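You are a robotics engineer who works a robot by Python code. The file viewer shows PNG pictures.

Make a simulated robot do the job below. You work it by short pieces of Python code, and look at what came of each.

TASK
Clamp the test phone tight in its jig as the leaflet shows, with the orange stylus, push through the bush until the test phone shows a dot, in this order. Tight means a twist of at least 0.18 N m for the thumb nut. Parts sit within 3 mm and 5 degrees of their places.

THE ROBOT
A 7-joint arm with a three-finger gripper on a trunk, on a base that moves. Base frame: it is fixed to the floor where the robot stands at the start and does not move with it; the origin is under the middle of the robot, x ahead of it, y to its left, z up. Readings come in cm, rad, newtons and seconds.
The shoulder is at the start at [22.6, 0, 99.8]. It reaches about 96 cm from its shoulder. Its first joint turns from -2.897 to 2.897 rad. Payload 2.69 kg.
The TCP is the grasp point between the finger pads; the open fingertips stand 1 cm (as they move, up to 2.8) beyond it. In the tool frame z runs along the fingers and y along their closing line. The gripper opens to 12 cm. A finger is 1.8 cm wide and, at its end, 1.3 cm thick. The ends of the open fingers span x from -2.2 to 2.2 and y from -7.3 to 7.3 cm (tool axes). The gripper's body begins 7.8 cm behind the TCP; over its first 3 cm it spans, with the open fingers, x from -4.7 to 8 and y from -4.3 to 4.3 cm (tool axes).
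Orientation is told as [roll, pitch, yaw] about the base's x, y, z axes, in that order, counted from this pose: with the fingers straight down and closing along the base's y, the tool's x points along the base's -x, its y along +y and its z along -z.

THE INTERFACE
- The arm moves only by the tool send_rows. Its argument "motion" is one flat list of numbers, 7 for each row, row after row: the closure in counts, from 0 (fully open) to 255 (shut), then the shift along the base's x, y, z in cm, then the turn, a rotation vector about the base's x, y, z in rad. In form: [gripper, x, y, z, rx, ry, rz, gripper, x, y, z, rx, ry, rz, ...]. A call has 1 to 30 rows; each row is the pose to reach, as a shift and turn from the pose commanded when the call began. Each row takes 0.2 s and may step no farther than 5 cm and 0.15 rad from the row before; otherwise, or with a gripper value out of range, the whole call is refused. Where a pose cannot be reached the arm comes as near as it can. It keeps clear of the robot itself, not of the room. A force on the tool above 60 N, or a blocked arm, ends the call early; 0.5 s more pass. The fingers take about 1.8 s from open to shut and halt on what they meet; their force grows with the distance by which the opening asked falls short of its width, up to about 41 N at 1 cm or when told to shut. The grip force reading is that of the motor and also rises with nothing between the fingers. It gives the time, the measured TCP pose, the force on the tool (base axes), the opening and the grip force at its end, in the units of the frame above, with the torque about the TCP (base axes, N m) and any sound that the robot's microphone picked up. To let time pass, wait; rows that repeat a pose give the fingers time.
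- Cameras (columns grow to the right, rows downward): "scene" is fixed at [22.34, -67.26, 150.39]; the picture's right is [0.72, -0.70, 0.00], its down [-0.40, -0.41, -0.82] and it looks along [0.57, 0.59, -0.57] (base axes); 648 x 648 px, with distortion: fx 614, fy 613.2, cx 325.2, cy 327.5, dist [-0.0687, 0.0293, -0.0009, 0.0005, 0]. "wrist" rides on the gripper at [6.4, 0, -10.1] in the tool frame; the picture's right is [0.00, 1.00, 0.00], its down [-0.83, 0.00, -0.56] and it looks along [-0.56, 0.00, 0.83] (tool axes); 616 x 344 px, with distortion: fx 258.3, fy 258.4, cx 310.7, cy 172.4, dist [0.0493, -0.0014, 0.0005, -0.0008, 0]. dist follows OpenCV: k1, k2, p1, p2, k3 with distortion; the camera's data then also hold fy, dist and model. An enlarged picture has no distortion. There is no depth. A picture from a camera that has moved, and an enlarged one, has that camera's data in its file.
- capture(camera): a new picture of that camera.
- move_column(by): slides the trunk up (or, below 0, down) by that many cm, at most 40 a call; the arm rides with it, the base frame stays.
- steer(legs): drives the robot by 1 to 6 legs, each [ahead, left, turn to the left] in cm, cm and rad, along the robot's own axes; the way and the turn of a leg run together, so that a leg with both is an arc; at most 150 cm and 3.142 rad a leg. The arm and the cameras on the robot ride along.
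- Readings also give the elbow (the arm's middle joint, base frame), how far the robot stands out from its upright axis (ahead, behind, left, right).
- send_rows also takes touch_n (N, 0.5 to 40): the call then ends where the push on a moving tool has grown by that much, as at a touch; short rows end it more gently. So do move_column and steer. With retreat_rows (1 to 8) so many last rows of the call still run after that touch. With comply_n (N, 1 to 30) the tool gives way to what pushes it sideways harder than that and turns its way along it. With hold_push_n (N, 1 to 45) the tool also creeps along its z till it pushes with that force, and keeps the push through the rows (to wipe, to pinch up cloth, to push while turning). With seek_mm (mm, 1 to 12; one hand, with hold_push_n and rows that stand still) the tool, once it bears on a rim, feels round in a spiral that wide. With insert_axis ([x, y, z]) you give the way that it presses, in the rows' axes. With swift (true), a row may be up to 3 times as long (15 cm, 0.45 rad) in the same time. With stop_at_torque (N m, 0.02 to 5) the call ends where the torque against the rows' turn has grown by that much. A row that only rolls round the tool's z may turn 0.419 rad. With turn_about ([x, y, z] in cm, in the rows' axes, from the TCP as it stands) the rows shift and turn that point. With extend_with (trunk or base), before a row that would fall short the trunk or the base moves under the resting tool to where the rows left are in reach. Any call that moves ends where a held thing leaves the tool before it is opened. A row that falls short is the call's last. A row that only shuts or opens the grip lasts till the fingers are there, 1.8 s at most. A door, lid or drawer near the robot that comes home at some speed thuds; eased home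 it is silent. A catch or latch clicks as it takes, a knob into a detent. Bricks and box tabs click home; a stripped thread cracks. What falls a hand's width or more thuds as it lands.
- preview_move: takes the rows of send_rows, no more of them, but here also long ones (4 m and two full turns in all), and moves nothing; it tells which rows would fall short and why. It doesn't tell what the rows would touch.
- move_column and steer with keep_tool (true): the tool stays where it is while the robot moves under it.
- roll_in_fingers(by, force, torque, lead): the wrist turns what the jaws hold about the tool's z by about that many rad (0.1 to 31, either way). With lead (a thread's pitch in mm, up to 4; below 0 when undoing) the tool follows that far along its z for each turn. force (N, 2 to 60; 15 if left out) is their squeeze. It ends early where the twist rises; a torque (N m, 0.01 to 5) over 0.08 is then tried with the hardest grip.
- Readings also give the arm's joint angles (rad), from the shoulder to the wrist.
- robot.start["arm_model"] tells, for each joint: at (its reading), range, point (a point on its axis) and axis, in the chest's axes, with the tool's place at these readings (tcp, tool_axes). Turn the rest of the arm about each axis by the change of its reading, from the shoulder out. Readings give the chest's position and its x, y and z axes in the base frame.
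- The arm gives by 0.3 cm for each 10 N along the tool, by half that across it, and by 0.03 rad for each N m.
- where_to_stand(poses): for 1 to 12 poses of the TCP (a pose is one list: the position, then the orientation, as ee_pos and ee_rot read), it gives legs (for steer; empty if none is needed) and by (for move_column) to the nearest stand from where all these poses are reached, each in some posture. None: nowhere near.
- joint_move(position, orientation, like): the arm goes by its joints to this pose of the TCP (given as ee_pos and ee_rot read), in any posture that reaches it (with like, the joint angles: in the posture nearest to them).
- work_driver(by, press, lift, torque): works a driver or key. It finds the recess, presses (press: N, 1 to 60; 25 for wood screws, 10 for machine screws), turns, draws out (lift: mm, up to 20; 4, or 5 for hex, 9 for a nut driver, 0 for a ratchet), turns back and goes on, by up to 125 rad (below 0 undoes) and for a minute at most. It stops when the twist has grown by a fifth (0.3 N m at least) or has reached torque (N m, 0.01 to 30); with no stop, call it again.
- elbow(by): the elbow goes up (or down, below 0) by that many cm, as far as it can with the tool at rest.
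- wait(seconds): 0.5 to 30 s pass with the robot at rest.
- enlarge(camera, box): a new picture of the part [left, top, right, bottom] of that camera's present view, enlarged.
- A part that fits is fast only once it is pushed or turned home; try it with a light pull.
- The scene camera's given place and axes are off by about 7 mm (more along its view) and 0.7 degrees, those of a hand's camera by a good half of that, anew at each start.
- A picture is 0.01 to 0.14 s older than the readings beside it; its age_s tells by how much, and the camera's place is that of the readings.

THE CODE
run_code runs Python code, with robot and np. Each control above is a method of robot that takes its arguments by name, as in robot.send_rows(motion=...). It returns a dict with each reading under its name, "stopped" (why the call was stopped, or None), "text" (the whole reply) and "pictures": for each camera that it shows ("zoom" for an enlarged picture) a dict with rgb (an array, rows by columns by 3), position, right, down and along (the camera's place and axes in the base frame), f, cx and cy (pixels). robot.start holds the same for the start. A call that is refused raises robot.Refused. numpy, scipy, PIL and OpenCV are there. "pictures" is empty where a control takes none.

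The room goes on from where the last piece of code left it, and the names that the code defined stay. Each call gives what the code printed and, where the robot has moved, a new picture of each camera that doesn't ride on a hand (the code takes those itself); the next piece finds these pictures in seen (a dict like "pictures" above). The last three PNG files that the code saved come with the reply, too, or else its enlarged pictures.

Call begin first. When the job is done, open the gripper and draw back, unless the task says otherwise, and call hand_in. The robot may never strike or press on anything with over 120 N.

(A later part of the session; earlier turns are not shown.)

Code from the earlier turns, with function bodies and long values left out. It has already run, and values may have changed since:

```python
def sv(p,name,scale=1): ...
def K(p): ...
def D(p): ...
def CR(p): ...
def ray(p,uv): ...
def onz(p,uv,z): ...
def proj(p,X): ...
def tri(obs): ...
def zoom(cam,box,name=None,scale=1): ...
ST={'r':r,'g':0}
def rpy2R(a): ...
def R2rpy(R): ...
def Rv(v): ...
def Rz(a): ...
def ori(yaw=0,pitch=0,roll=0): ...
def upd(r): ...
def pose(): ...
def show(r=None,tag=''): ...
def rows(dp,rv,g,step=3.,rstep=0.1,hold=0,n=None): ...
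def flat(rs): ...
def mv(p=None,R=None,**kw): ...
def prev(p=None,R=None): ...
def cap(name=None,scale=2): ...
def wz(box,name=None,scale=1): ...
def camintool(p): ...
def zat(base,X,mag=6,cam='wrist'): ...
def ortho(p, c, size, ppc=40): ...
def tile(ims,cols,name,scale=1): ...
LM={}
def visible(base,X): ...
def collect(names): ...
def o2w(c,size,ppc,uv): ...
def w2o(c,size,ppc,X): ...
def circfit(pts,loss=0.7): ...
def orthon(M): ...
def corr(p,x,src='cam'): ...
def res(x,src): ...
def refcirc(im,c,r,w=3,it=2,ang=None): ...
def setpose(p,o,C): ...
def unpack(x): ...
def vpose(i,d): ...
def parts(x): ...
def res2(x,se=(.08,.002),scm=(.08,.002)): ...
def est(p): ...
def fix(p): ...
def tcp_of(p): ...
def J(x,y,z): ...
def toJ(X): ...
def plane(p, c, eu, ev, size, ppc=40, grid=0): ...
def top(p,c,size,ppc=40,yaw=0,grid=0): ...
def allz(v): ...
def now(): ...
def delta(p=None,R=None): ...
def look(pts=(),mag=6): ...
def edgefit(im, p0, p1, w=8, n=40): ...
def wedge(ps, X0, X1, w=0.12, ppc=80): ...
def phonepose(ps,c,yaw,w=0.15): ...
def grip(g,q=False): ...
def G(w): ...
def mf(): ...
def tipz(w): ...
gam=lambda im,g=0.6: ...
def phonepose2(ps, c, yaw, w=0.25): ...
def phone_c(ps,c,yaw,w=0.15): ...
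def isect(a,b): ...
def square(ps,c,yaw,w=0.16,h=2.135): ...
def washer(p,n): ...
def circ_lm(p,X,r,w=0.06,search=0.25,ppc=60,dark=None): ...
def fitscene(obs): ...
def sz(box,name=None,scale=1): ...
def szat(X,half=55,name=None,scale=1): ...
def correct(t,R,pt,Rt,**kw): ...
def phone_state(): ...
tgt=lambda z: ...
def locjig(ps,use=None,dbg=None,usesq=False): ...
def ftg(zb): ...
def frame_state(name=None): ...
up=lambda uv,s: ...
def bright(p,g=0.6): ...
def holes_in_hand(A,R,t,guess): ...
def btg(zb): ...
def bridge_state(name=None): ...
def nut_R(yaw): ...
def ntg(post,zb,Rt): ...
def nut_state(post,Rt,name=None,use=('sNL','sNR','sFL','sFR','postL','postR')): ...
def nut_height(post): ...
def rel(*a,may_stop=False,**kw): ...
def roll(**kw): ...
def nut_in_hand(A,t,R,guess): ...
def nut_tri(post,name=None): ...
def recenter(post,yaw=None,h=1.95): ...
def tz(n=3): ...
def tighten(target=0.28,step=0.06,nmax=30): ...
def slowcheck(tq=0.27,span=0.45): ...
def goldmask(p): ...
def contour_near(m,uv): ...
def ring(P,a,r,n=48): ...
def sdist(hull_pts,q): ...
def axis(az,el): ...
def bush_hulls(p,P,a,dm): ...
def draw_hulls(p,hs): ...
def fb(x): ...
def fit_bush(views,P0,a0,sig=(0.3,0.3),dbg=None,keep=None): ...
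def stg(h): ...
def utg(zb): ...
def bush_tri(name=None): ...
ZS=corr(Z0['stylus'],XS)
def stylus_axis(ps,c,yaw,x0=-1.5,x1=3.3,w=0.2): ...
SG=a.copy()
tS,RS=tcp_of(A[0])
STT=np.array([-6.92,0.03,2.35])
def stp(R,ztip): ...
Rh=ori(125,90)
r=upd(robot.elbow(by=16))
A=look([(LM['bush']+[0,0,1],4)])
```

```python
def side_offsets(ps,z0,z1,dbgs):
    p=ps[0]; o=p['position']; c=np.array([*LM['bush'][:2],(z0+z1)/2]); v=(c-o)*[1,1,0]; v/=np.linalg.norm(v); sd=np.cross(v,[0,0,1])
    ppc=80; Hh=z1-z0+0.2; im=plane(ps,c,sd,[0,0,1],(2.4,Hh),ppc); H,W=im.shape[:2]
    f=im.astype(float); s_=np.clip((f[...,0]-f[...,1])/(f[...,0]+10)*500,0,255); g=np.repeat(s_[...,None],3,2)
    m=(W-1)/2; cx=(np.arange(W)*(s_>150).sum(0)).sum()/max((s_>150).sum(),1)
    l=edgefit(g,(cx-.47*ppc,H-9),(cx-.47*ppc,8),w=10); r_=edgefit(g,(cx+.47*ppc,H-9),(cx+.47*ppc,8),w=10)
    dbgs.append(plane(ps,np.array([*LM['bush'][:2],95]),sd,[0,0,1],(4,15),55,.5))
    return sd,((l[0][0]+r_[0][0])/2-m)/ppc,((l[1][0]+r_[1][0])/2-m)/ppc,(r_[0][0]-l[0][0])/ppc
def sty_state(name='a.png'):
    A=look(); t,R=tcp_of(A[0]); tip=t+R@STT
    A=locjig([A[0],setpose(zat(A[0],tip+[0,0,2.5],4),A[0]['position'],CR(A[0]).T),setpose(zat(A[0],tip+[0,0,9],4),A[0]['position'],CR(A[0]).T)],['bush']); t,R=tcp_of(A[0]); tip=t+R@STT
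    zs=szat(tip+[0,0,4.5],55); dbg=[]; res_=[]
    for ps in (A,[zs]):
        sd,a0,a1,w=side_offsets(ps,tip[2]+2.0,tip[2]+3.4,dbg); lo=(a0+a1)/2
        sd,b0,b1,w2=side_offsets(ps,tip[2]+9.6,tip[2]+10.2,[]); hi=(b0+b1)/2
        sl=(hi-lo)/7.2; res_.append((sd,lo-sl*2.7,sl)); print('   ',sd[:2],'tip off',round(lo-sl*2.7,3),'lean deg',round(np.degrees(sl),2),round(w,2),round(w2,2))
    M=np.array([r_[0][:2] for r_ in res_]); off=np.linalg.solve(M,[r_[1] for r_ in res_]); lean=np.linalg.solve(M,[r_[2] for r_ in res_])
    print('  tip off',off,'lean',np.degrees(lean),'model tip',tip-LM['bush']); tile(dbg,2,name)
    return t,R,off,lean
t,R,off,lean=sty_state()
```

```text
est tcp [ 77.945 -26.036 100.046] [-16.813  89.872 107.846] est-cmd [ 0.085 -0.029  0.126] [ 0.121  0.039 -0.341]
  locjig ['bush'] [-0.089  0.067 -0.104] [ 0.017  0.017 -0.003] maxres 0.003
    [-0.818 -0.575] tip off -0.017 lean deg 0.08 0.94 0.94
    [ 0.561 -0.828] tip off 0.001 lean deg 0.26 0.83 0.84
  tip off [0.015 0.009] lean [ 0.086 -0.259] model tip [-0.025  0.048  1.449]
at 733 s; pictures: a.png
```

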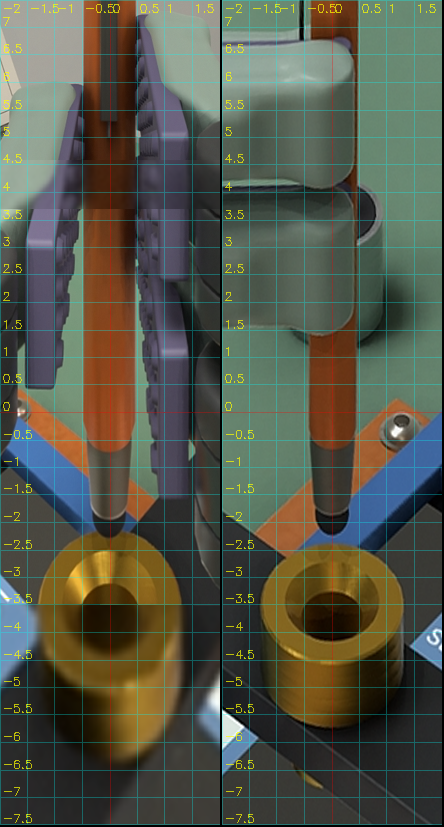

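```python
SC=np.array([*LM['bush'][:2],87.66]); Zref=szat(SC,18)
r=rel([0,0,-2.4],step=0.2,touch_n=2,hold=1); print(mf(),ST['r']['elbow'])
A=look(); A=locjig(A,['bush']); t,R=tcp_of(A[0]); print(t+R@STT-LM['bush'])
zs=szat(LM['bush']+[0,0,2],55); dbg=[]
for ps in ([A[0],setpose(zat(A[0],LM['bush']+[0,0,1.5],4),A[0]['position'],CR(A[0]).T)],[zs]):
    print(side_offsets(ps,92.9,94.0,dbg))
tile(dbg,2,'a.png'); sv(zs,'b.png',1.3); sv(Zref,'c.png')
```

```text
t 735.9 p [77.87, -25.96, 97.64] rot [ 11.06  89.84 135.62] F [-0.1, 0.1, -0.7] T [-0.01, 0.02, -0.04] w 0.99 gf 26.1 
   > joints allow a turn about the tool's z of: [3.84, -3.142]
   meas-cmd [0.009 0.047 0.12 ]
[ 0.07 -0.2   0.16] [57.57, 23.51, 78.74]
  est tcp [ 77.836 -26.029  97.601] [ 10.398  89.905 135.111] est-cmd [-0.025 -0.022  0.081] [ 0.067  0.068 -0.287]
  locjig ['bush'] [-0.006  0.071 -0.064] [0.014 0.005 0.004] maxres 0.002
[-0.049  0.054 -0.953]
(array([-0.817, -0.576,  0.   ]), np.float64(0.005481875341594211), np.float64(0.0004512087099278972), np.float64(0.9399706446452246))
(array([ 0.561, -0.828,  0.   ]), np.float64(-0.020757054972813015), np.float64(-0.04853277673489274), np.float64(0.9804300684493885))
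at 737 s; pictures: scene, a.png, b.png, c.png
```

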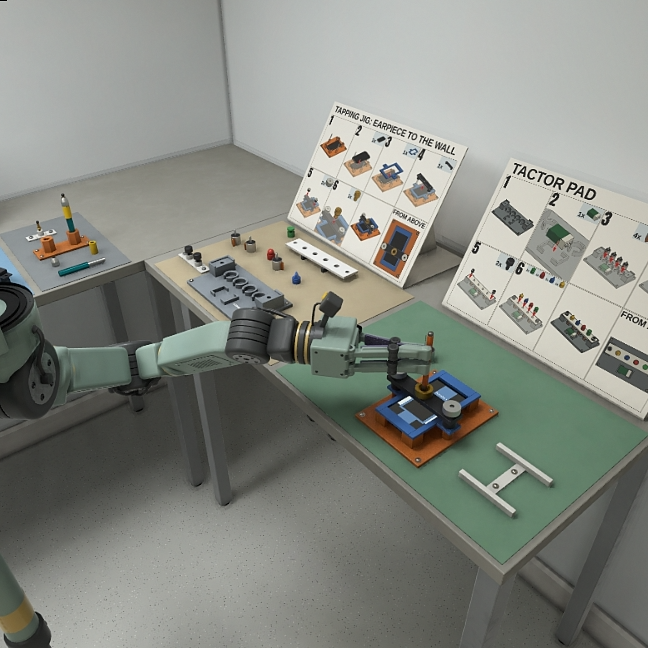

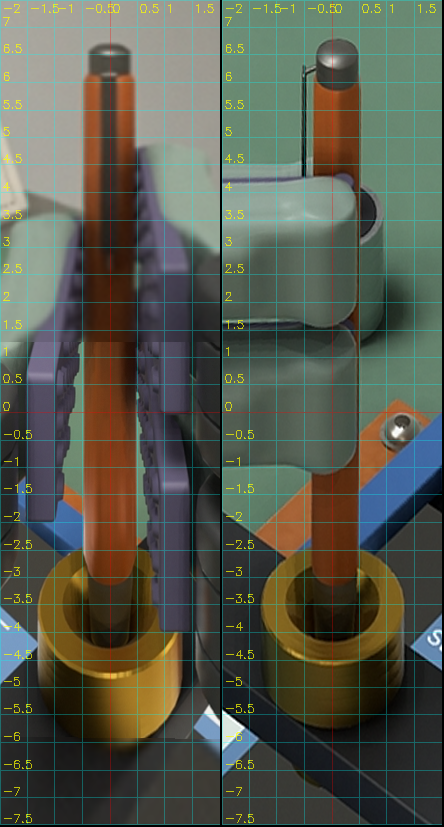

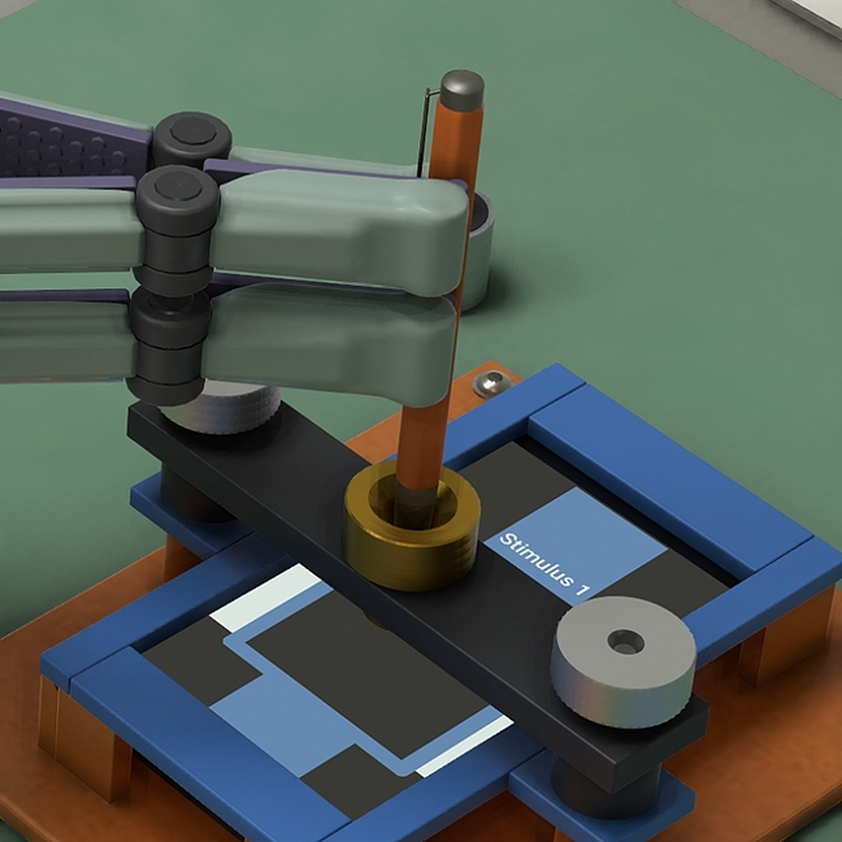

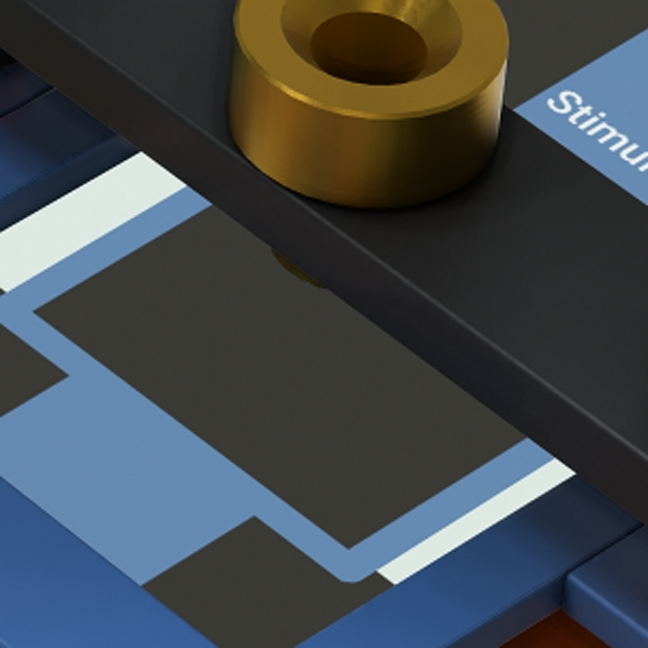

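```python
r=rel([0.015,-0.02,-1.2],step=0.12,touch_n=3,hold=1,may_stop=True); print(mf(),ST['r']['elbow'])
if not r['stopped']:
    r=rel([0,0,-1.2],step=0.12,touch_n=3,hold=1,may_stop=True); print(mf(),ST['r']['elbow'])
A=look(); A=locjig(A,['bush']); t,R=tcp_of(A[0]); print(t+R@STT-LM['bush'],(t+R@STT)[2])
zs=szat(LM['bush']+[0,0,1],55,'b.png',1.3); szat(SC,18,'c.png')
```

```text
t 739.5 p [77.99, -25.98, 96.36] rot [  4.41  89.95 129.09] F [-0.9, 0.3, 0.2] T [-0.01, -0.01, 0.01] w 0.99 gf 26.1 
   > joints allow a turn about the tool's z of: [3.84, -3.142]
   meas-cmd [0.114 0.047 0.04 ]
[-0.11  0.3  -0.31] [56.51, 23.25, 77.98]
 t 742.9 p [77.86, -25.87, 95.02] rot [ -3.9   89.84 120.95] F [-0.3, -0.1, -1.3] T [0.02, -0.05, -0.04] w 0.99 gf 26.0 
   > joints allow a turn about the tool's z of: [3.84, -3.142]
   meas-cmd [-0.016  0.157 -0.1  ]
[0.07 0.15 0.08] [55.51, 22.39, 76.11]
  est tcp [ 77.861 -25.968  95.059] [  4.629  89.891 129.292] est-cmd [-0.014  0.059 -0.061] [ 0.084  0.069 -0.336]
  locjig [] [0. 0. 0.] [0. 0. 0.] maxres None
[-0.019  0.041 -3.428] 88.13436090691903
at 744 s; pictures: scene, b.png, c.png
```

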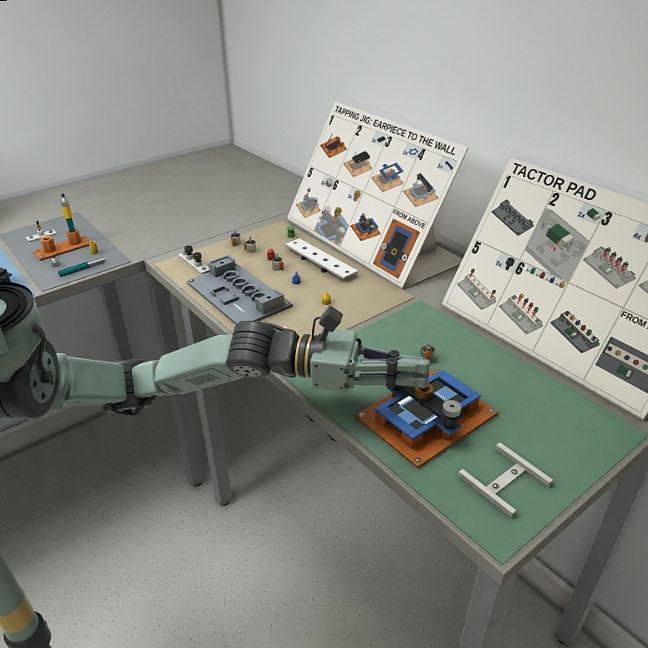

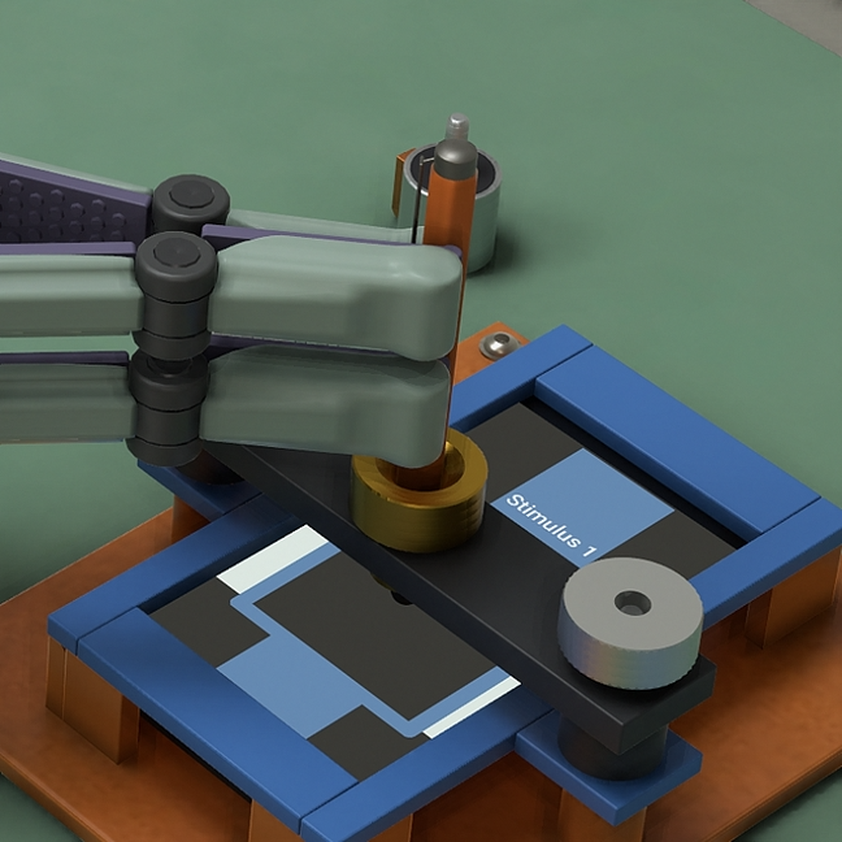

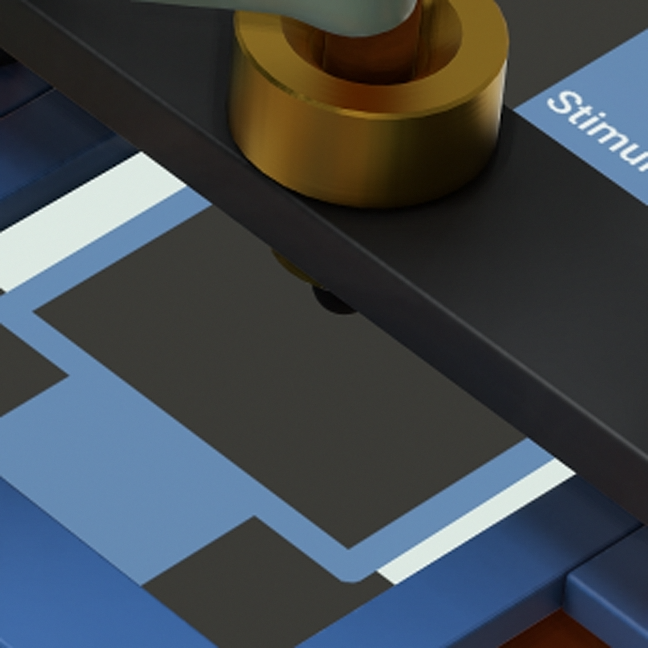

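```python
def screen_change():
    z=szat(SC,18); a=z['rgb'].astype(int)[300:420,230:400]; b=Zref['rgb'].astype(int)[300:420,230:400]
    return z,int(((a-b).max(2)>50).sum())
ims=[]
for k in range(14):
    r=rel([0,0,-0.07],q=True); h=[l for l in r['text'].split('\n') if 'heard' in l]; f=mf(); z,n=screen_change(); ims.append(z['rgb'][150:500,150:500])
    print(k,round(ST['cmd'][0][2],2),f,n,h)
    if n>30 or f[2]>2.0: break
tile(ims[-6:],3,'a.png'); szat(J(-1,0,89),55,'b.png',1.3)
```

```text
0 95.05 [-0.02 -0.13 -0.15] 0 []
1 94.98 [-0.23 -0.15  0.08] 0 []
2 94.91 [-0.07 -0.06 -0.13] 0 []
3 94.84 [-0.26 -0.17 -0.36] 0 []
4 94.77 [-0.22  0.04 -0.06] 0 []
5 94.7 [-0.21 -0.01  2.64] 1302 []
at 752 s; pictures: scene, a.png, b.png
```

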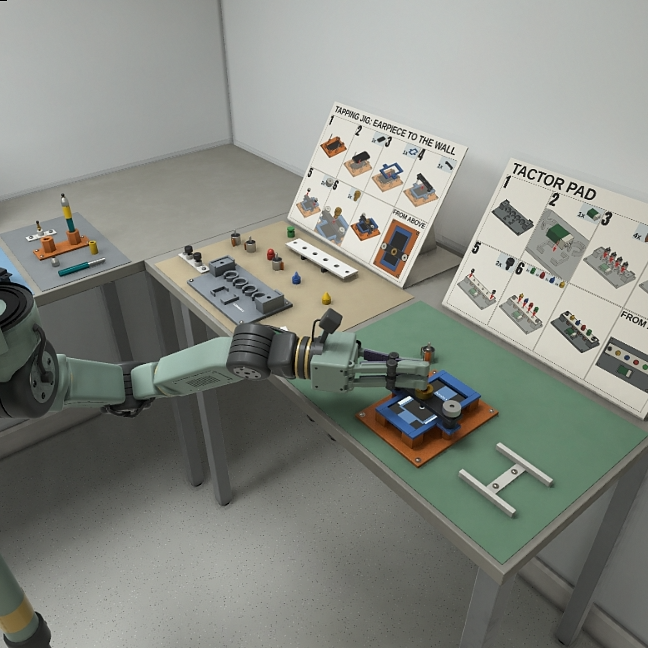

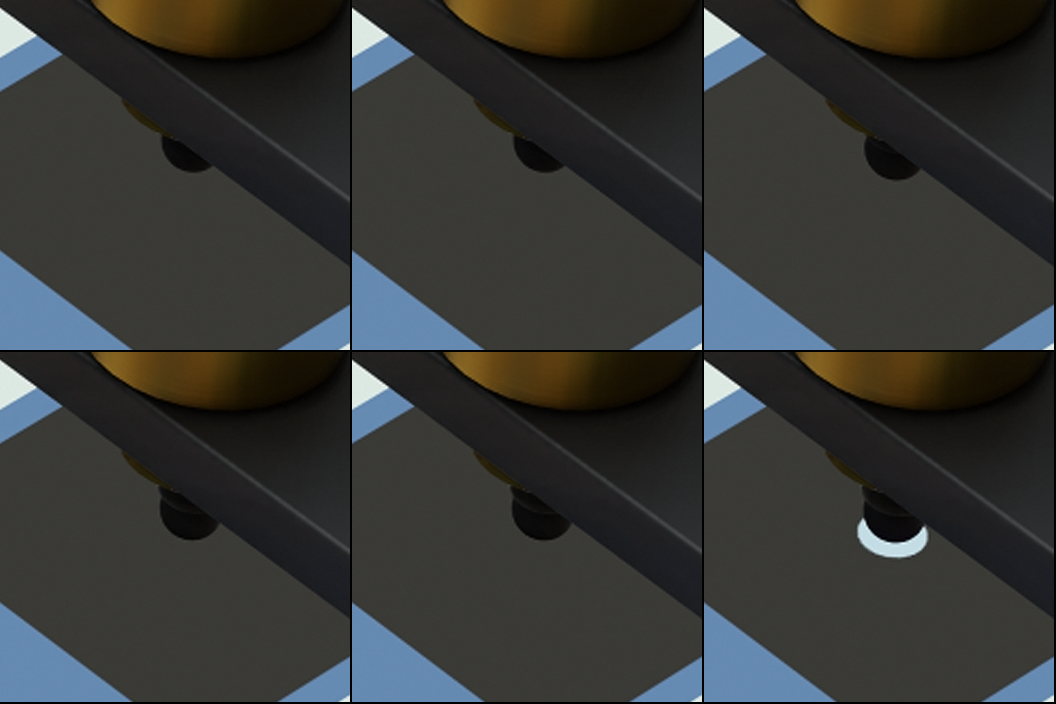

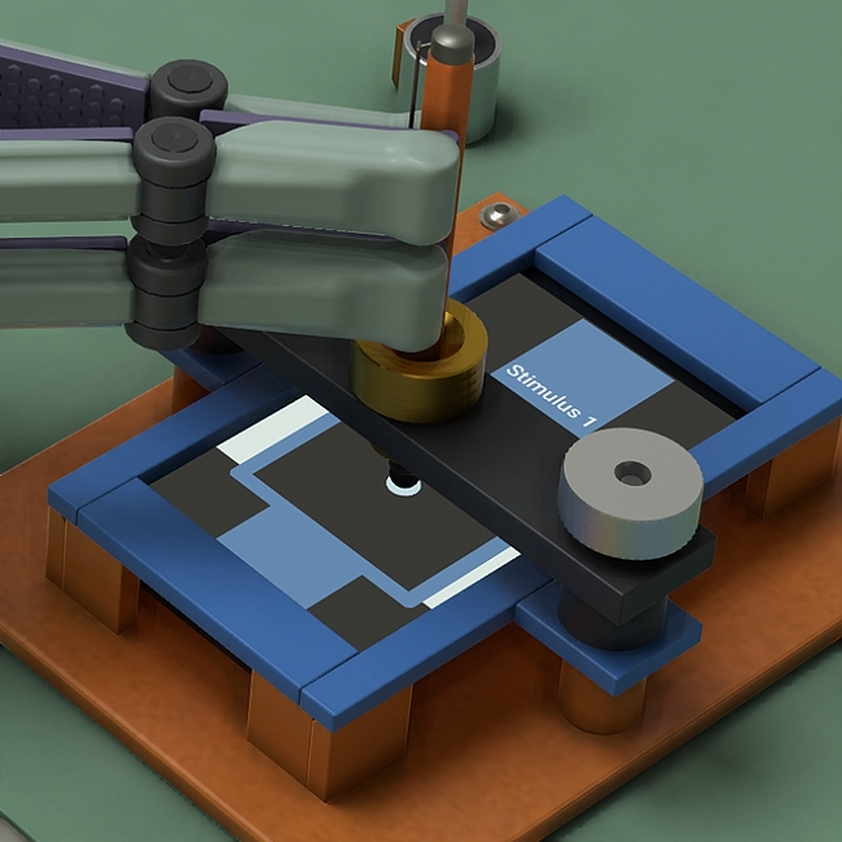

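```python
r=rel([0,0,1.2],step=0.15,touch_n=6,hold=1,may_stop=True); print(mf()); z,n=screen_change(); print(n); sv(z,'a.png')
if not r['stopped']:
    r=rel([0,0,3.6],step=0.2,touch_n=4,hold=1,may_stop=True); print(mf(),ST['r']['elbow'])
z,n=screen_change(); print(n); szat(LM['bush']+[0,0,2],60,'b.png',1.3)
```

```text
t 754.1 p [77.98, -25.96, 96.03] rot [ 12.2   89.9  136.94] F [-0.9, 0.6, -0.6] T [-0.02, -0.01, -0.02] w 0.99 gf 26.2 
   > joints allow a turn about the tool's z of: [3.84, -3.142]
   meas-cmd [0.104 0.067 0.13 ]
[-0.15 -0.42 -0.34]
2711
 t 759.1 p [77.94, -26.04, 99.39] rot [ 13.35  89.84 138.2 ] F [0.1, 0.2, 0.6] T [-0.02, 0.01, 0.03] w 0.99 gf 26.2 
   > joints allow a turn about the tool's z of: [4.014, -3.142]
   meas-cmd [ 0.064 -0.013 -0.11 ]
[-0.01 -0.13 -0.17] [58.07, 21.99, 78.43]
2712
at 760 s; pictures: scene, a.png, b.png
```

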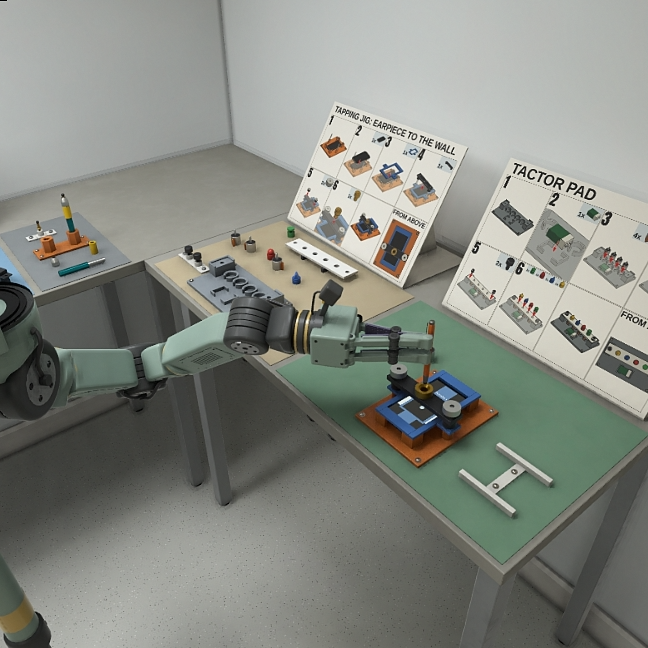

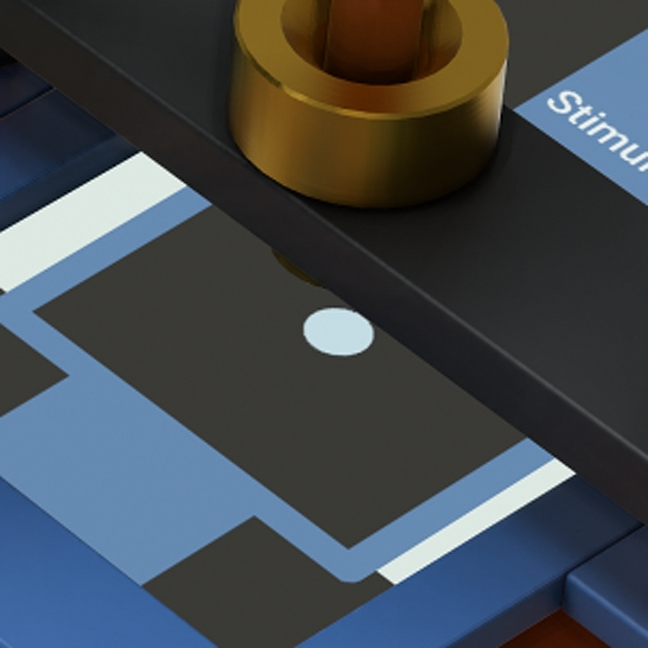

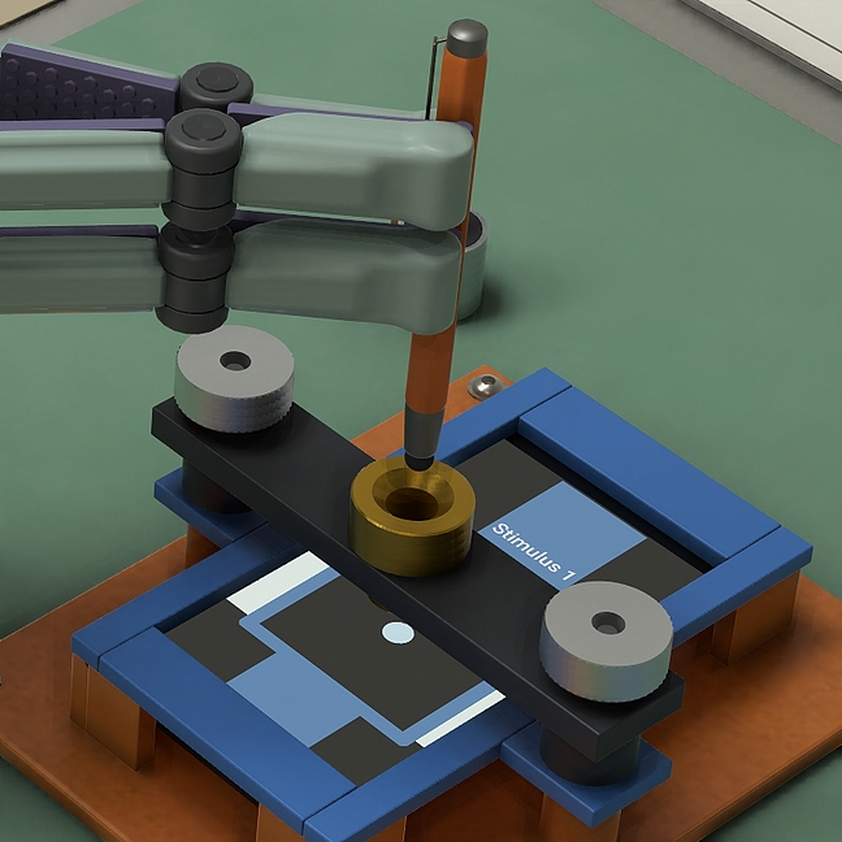

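```python
rel([0,0,8],step=1,q=True); print(ST['r']['elbow'])
r=upd(robot.elbow(by=22)); show(r); print(r['joint angles'],r['elbow']); ST['cmd']=now()
for p,pt in [([78,-22,107],72),([78.5,-14,107],52),([79,-5,106],28),([79,8,104],0)]:
    mv(p,ori(125,pt),step=2,rstep=0.08,q=True); print(ST['r']['joint angles'],ST['r']['elbow'])
    if ST['r']['elbow'][2]<92 and ST['r']['elbow'][0]>63: break
A=look(); sv(A[0],'a.png',1.5)
```

```text
[63.14, 21.45, 85.45]
 t 763.8 p [77.83, -26.11, 107.68] rot [ 12.55  89.95 137.34] F [-0.7, 0.3, -0.1] T [0.0, 0.01, 0.0] w 0.99 gf 27.0 
   > out of reach, approached as far as the arm can: row 1
[-0.777, 1.665, 1.382, 2.349, 2.847, 0.627, -1.456] [61.82, 29.16, 104.53]
[-0.948, 1.972, 1.3, 2.292, 2.103, 0.475, -1.093] [55.33, 31.04, 114.99]
[-1.037, 1.925, 1.126, 2.136, 1.304, 0.852, -0.347] [53.06, 33.64, 114.2]
[-0.984, 1.915, 1.073, 1.904, 1.117, 1.407, -0.127] [54.65, 32.68, 113.52]
[-0.99, 1.988, 1.201, 1.695, 1.091, 1.85, 0.106] [54.08, 32.05, 115.8]
  est tcp [ 78.985   8.034 103.871] [  0.029   0.125 124.938] est-cmd [-0.015  0.034 -0.129] [-0.119 -0.048 -0.062]
at 771 s; pictures: scene, a.png
```

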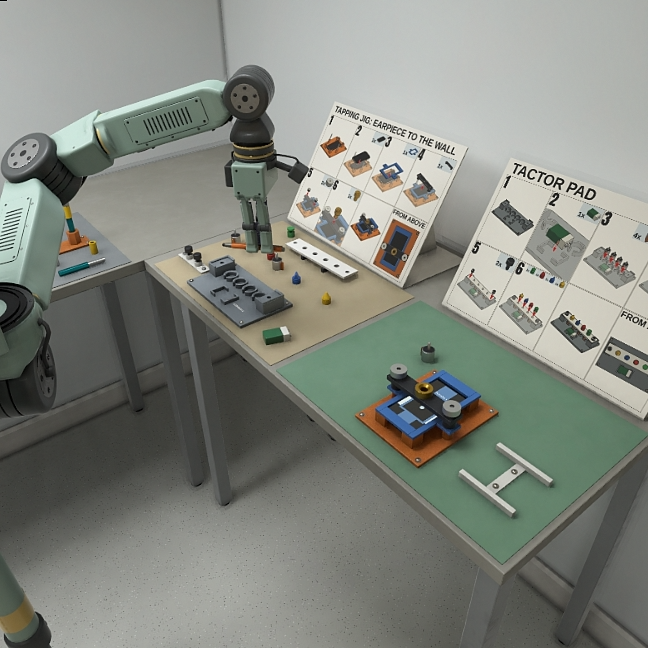

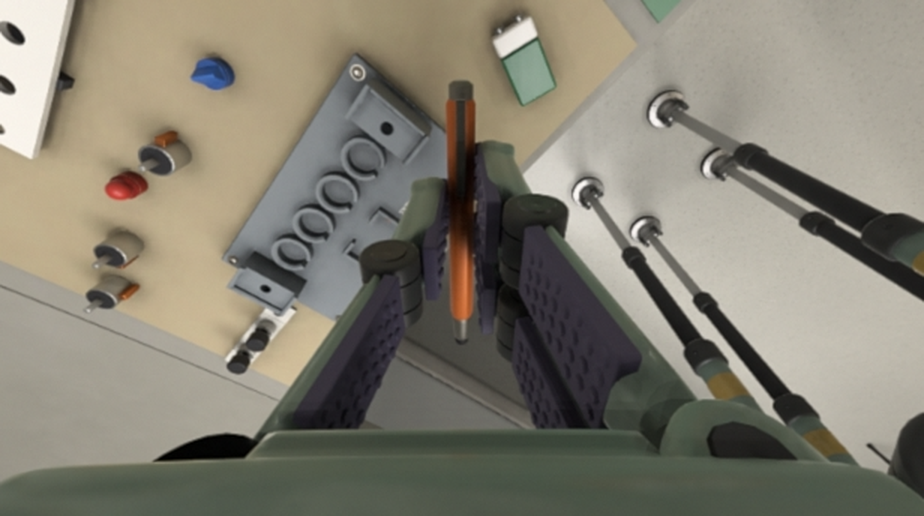

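```python
r=upd(robot.steer(legs=[[7.3,0,0]])); print(r['robot x, y, heading'],r['stopped']); ST['cmd']=now()
home=tS+RS@[0,0.15,0]
mv([home[0],home[1],101],RS,step=2.5,q=True); print(ST['r']['elbow'])
mv([home[0],home[1],92.5],RS,step=1.2,hold=2,q=True)
A=look(); t,R=tcp_of(A[0]); print(t-home); sv(A[0],'a.png',2); szat(SG+[0,0,2],40,'b.png',1.3)
```

```text
[18.32, 6.68, -0.0] None
[57.4, 36.23, 112.71]
  est tcp [91.661 35.291 92.514] [  0.104   0.23  125.418] est-cmd [ 0.054 -0.023  0.014] [-0.013 -0.101 -0.015]
[ 0.054 -0.023  4.56 ]
at 778 s; pictures: scene, a.png, b.png
```

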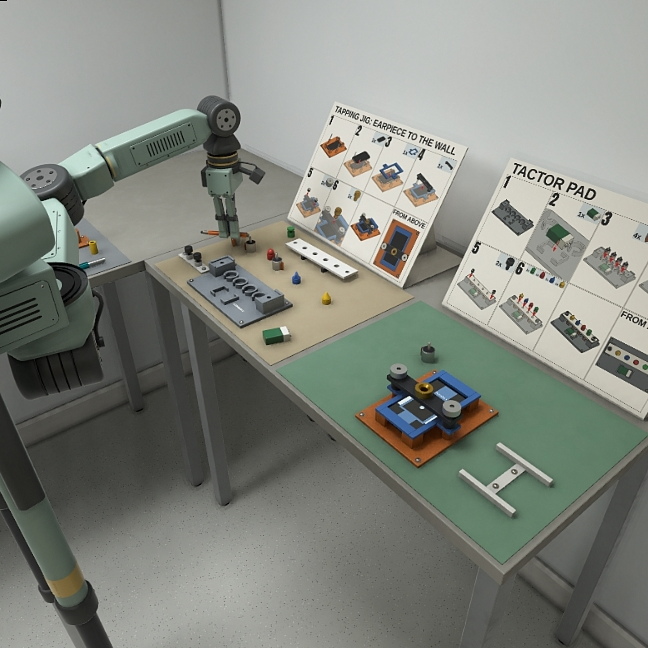

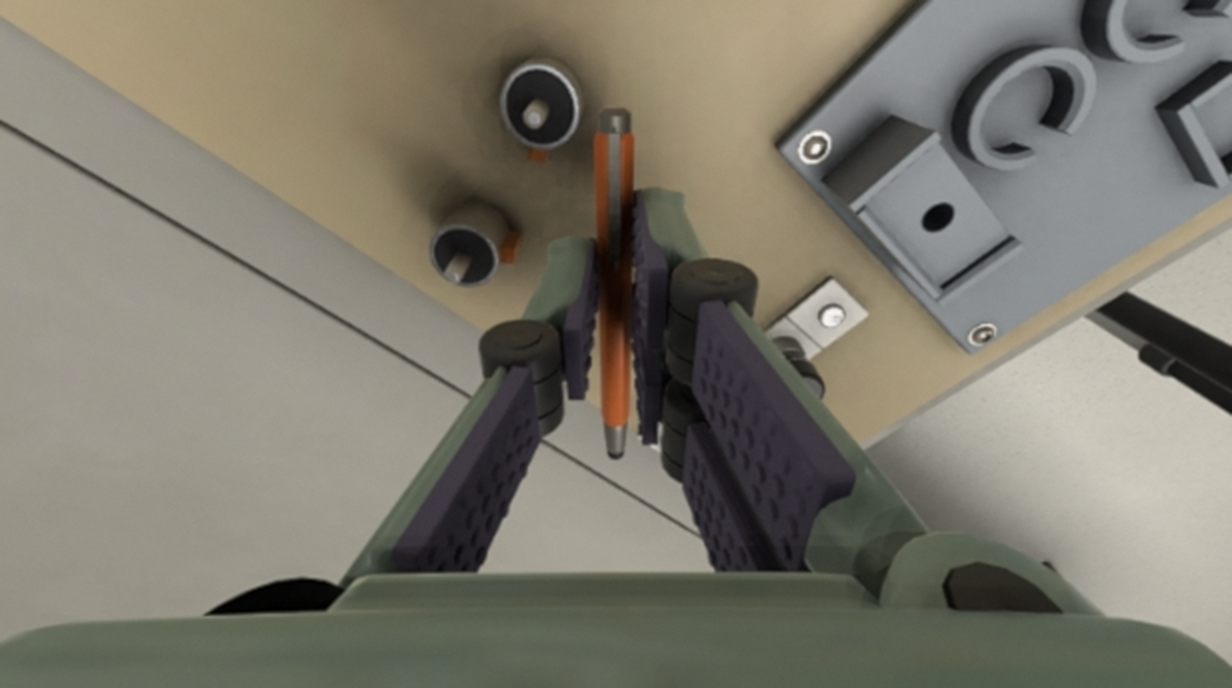

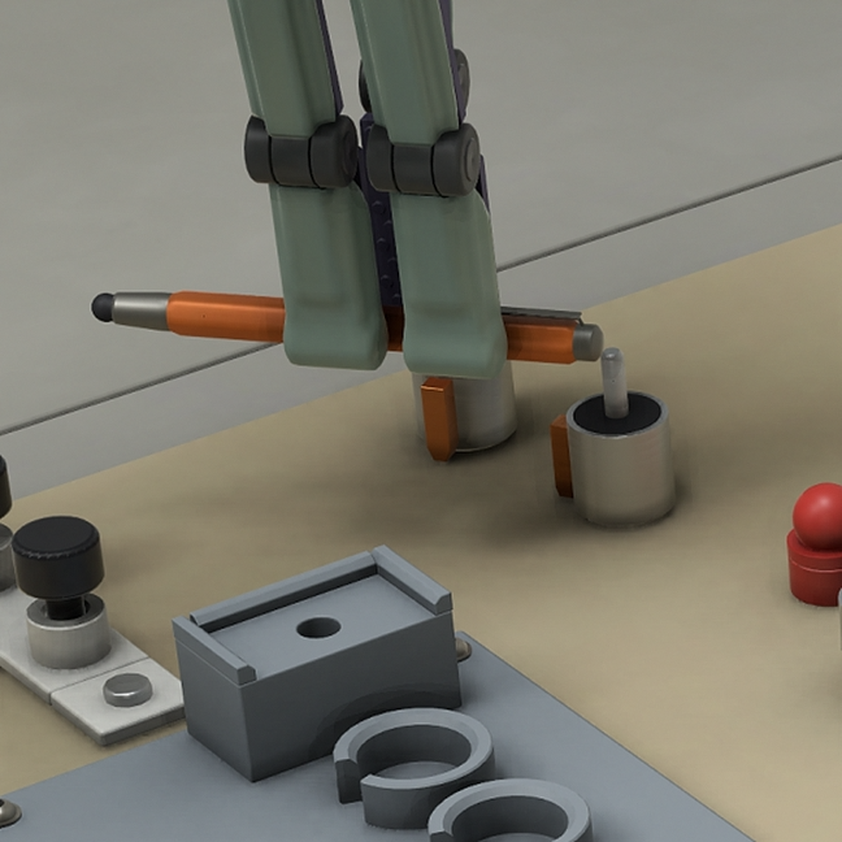

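```python
rel([-0.03,0,-4.15],step=0.4,touch_n=2.5,q=True); f0=mf(); print(f0,now()[0])
for k in range(10):
    rel([0,0,-0.07],q=True); f=mf(); print(f,now()[0])
    if f[2]-f0[2]>0.8: break
rel([0,0,0.07],q=True)
grip(G(1.45),True); grip(G(2.0),True)
rel([0,0,1.5],step=0.3,touch_n=3,q=True); rel([0,0,10],step=1.5,q=True)
A=look(); sv(A[0],'a.png',1.5)
z=sz([195,200,303,308]); tile([ZS,z],2,'b.png')
```

```text
[-0.2   0.05 -0.34] [91.606 35.338 88.385]
[ 0.25 -0.17 -0.31] [91.636 35.319 88.317]
[ 0.19 -0.24 -0.14] [91.511 35.299 88.361]
[ 0.05  0.09 -0.18] [91.536 35.332 88.19 ]
[-0.03 -0.08 -0.17] [91.518 35.385 88.052]
[ 0.11  0.11 -0.22] [91.582 35.42  88.1  ]
[-0.02 -0.05  0.23] [91.635 35.329 87.996]
[ 0.33 -0.11  0.23] [91.63  35.329 87.996]
[0.07 0.21 4.01] [91.626 35.323 87.991]
  est tcp [91.623 35.437 99.426] [  0.107   0.21  125.367] est-cmd [0.047 0.123 0.066] [ 0.001 -0.087 -0.066]
at 799 s; pictures: scene, a.png, b.png
```

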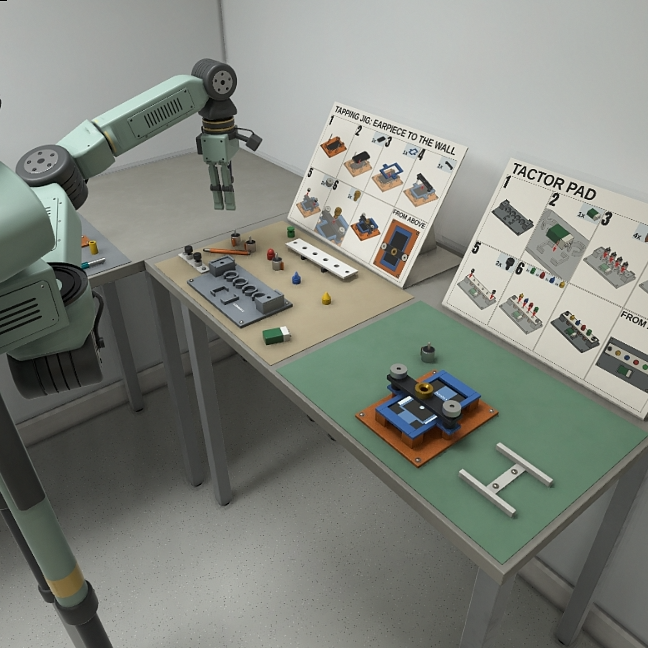

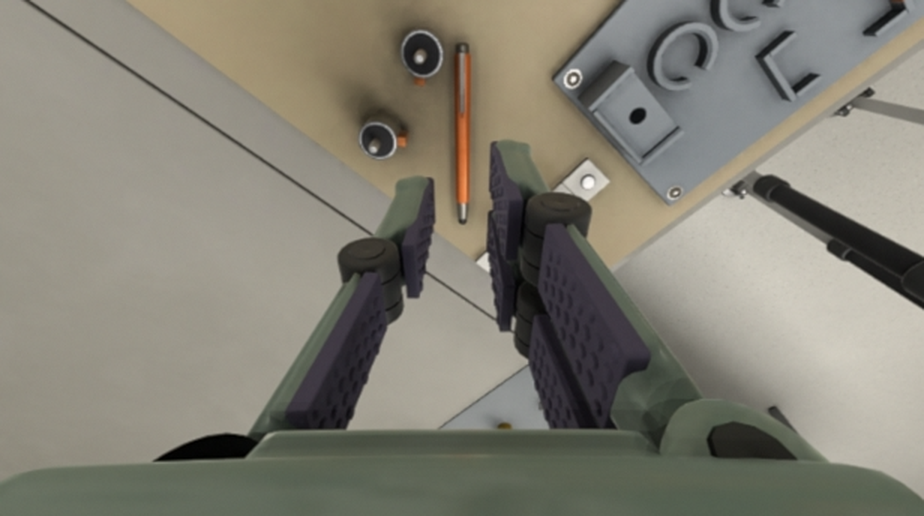

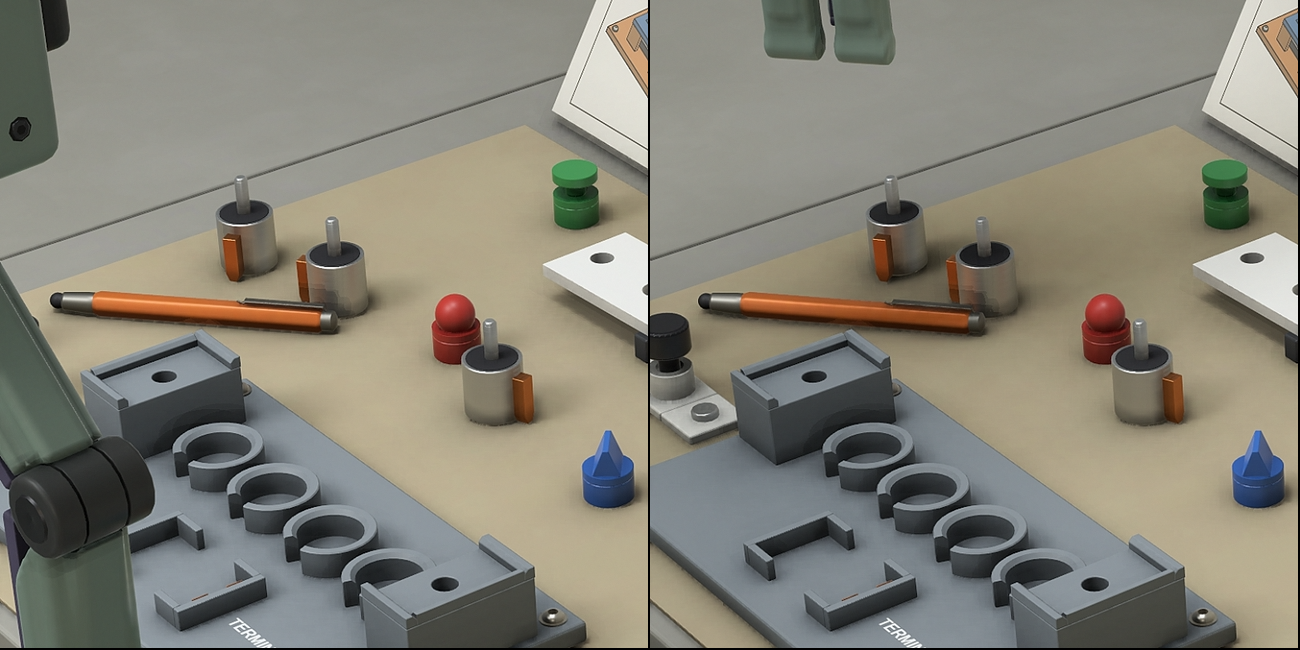

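```python
rel([0,0,5],step=2,q=True); grip(0,True)
mv([82,0,106],ori(60,0),q=True); mv([77,-26,103],ori(-6,12),hold=2,q=True)
A=locjig(look([(J(-1,0,89),2)]),['sNL','sNR','sFL','sFR']); zs=szat(J(-0.5,0,88),68,'a.png',1.4)
for n,X0,r_ in [('nutL',np.array([*LM['postL'][:2],91.73]),1.262),('nutR',np.array([*LM['postR'][:2],91.73]),1.262),('bush',LM['bush'],.858)]:
    zw=setpose(zat(A[0],X0,6),A[0]['position'],CR(A[0]).T)
    print(n,[toJ(v) if i==0 else v for i,v in enumerate(tri([(p,proj(p,circ_lm(p,X0,r_,search=0.15)[0])) for p in (zw,zs)]))])
for nm,a_,b_ in [('far',J(7.3,-3,88.17),J(7.3,3,88.17)),('left',J(1,4,88.17),J(6,4,88.17)),('right',J(1,-4,88.17),J(6,-4,88.17))]:
    print('frame edge',nm,[toJ(x)[:2] for x in wedge(A,a_,b_,0.2)])
sv(A[1],'b.png',2)
```

```text
est tcp [ 76.882 -25.989 103.13 ] [ 0.247 11.911 -5.891] est-cmd [-0.118  0.011  0.13 ] [ 0.231 -0.113  0.057]
  locjig ['sNL', 'sNR', 'sFL', 'sFR'] [-0.014 -0.052  0.016] [-0.013 -0.014 -0.027] maxres 0.009
nutL [array([-1.318,  5.409, 91.735]), [0.002, 0.002]]
nutR [array([-1.315, -5.413, 91.734]), [0.0, 0.0]]
bush [array([-1.355, -0.011, 91.567]), [0.002, 0.002]]
frame edge far [array([ 7.234, -3.   ]), array([7.246, 3.   ])]
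frame edge left [array([1.   , 3.913]), array([6.   , 3.904])]
frame edge right [array([ 1.   , -4.085]), array([ 6.   , -4.118])]
at 808 s; pictures: scene, a.png, b.png
```

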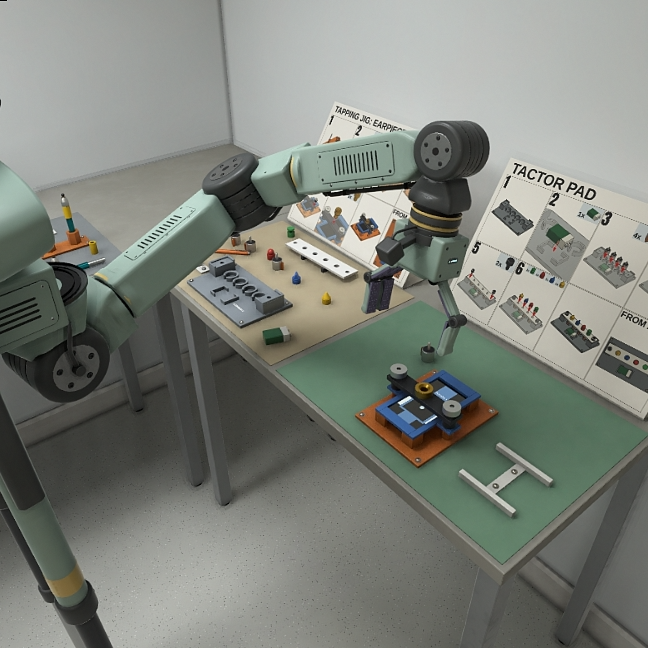

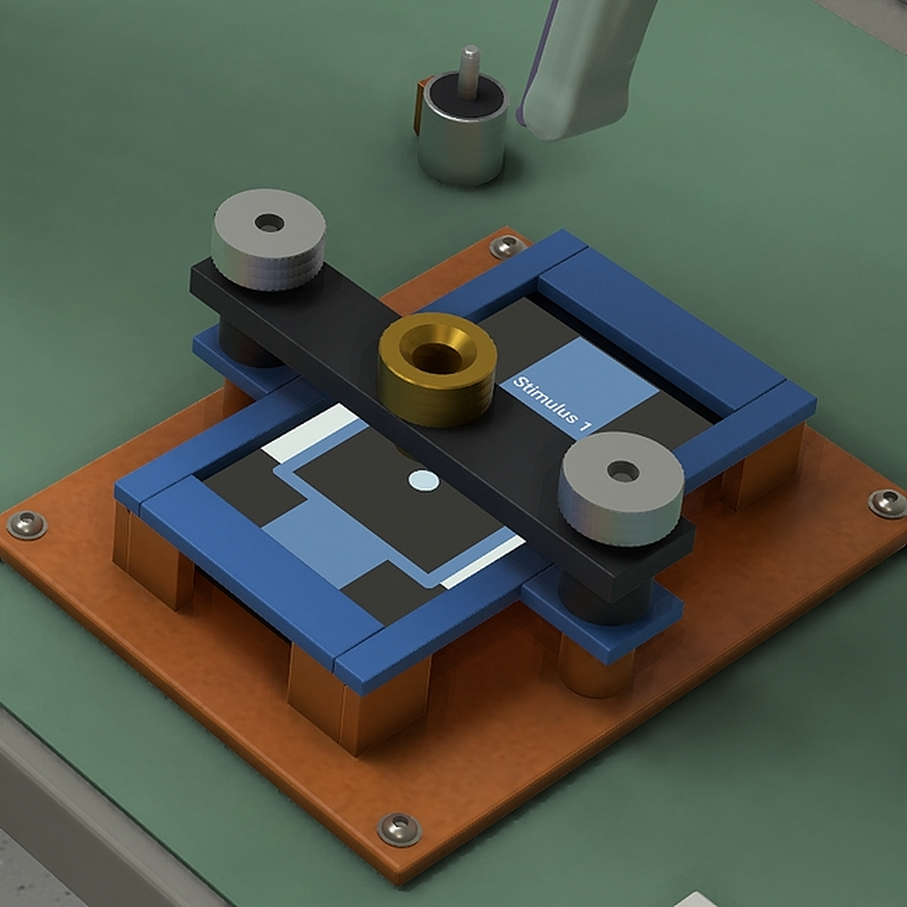

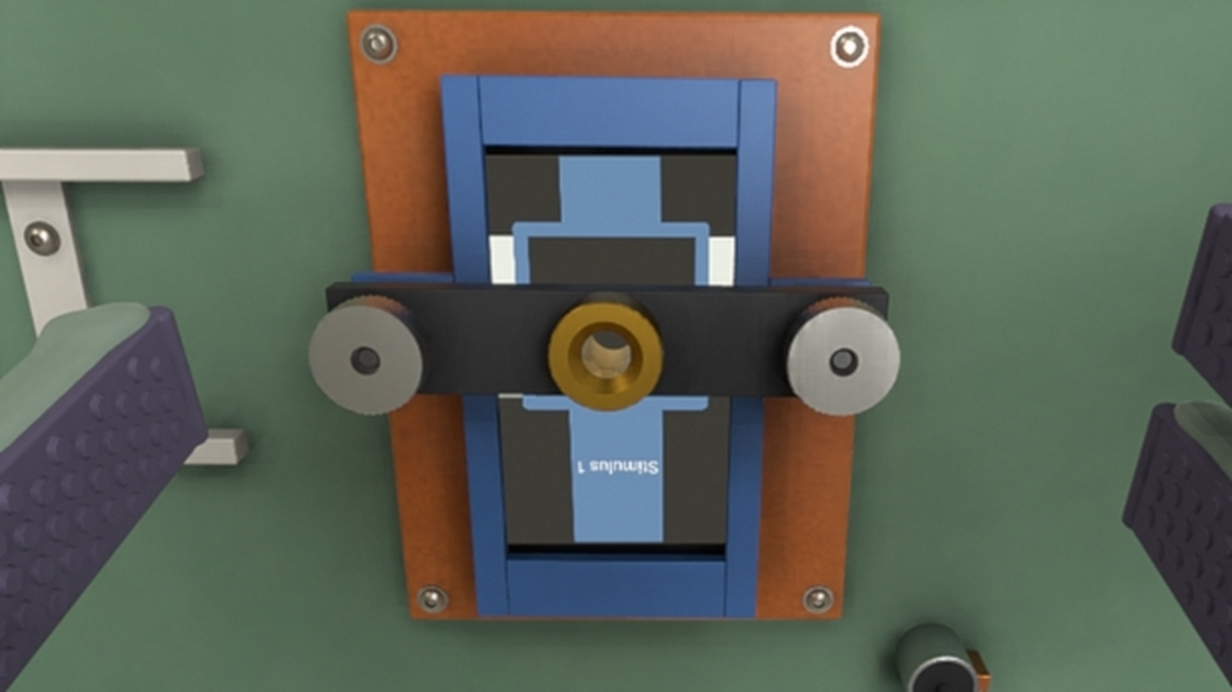

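```python
r = mv([68,-12,108],ori(-6,0))
try:
    print(r['text'] if isinstance(r,dict) and 'text' in r else r)
except Exception as e:
    print(e)
import inspect
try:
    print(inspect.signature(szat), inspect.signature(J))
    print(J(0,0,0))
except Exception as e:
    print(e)
```

```text
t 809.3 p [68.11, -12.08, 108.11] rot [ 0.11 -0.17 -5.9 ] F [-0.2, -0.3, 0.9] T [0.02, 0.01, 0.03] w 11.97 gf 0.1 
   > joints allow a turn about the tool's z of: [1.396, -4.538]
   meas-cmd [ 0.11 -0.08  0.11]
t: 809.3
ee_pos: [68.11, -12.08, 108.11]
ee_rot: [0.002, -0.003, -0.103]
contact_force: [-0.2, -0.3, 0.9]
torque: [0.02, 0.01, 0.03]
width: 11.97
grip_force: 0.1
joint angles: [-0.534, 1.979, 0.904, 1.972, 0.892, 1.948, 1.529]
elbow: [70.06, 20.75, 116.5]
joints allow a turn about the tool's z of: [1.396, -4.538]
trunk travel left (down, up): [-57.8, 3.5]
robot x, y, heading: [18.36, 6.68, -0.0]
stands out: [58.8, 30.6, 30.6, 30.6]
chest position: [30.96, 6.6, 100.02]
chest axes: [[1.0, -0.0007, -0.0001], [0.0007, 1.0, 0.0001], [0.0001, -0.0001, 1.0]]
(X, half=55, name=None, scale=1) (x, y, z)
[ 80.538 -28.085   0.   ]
at 809 s; pictures: scene
```

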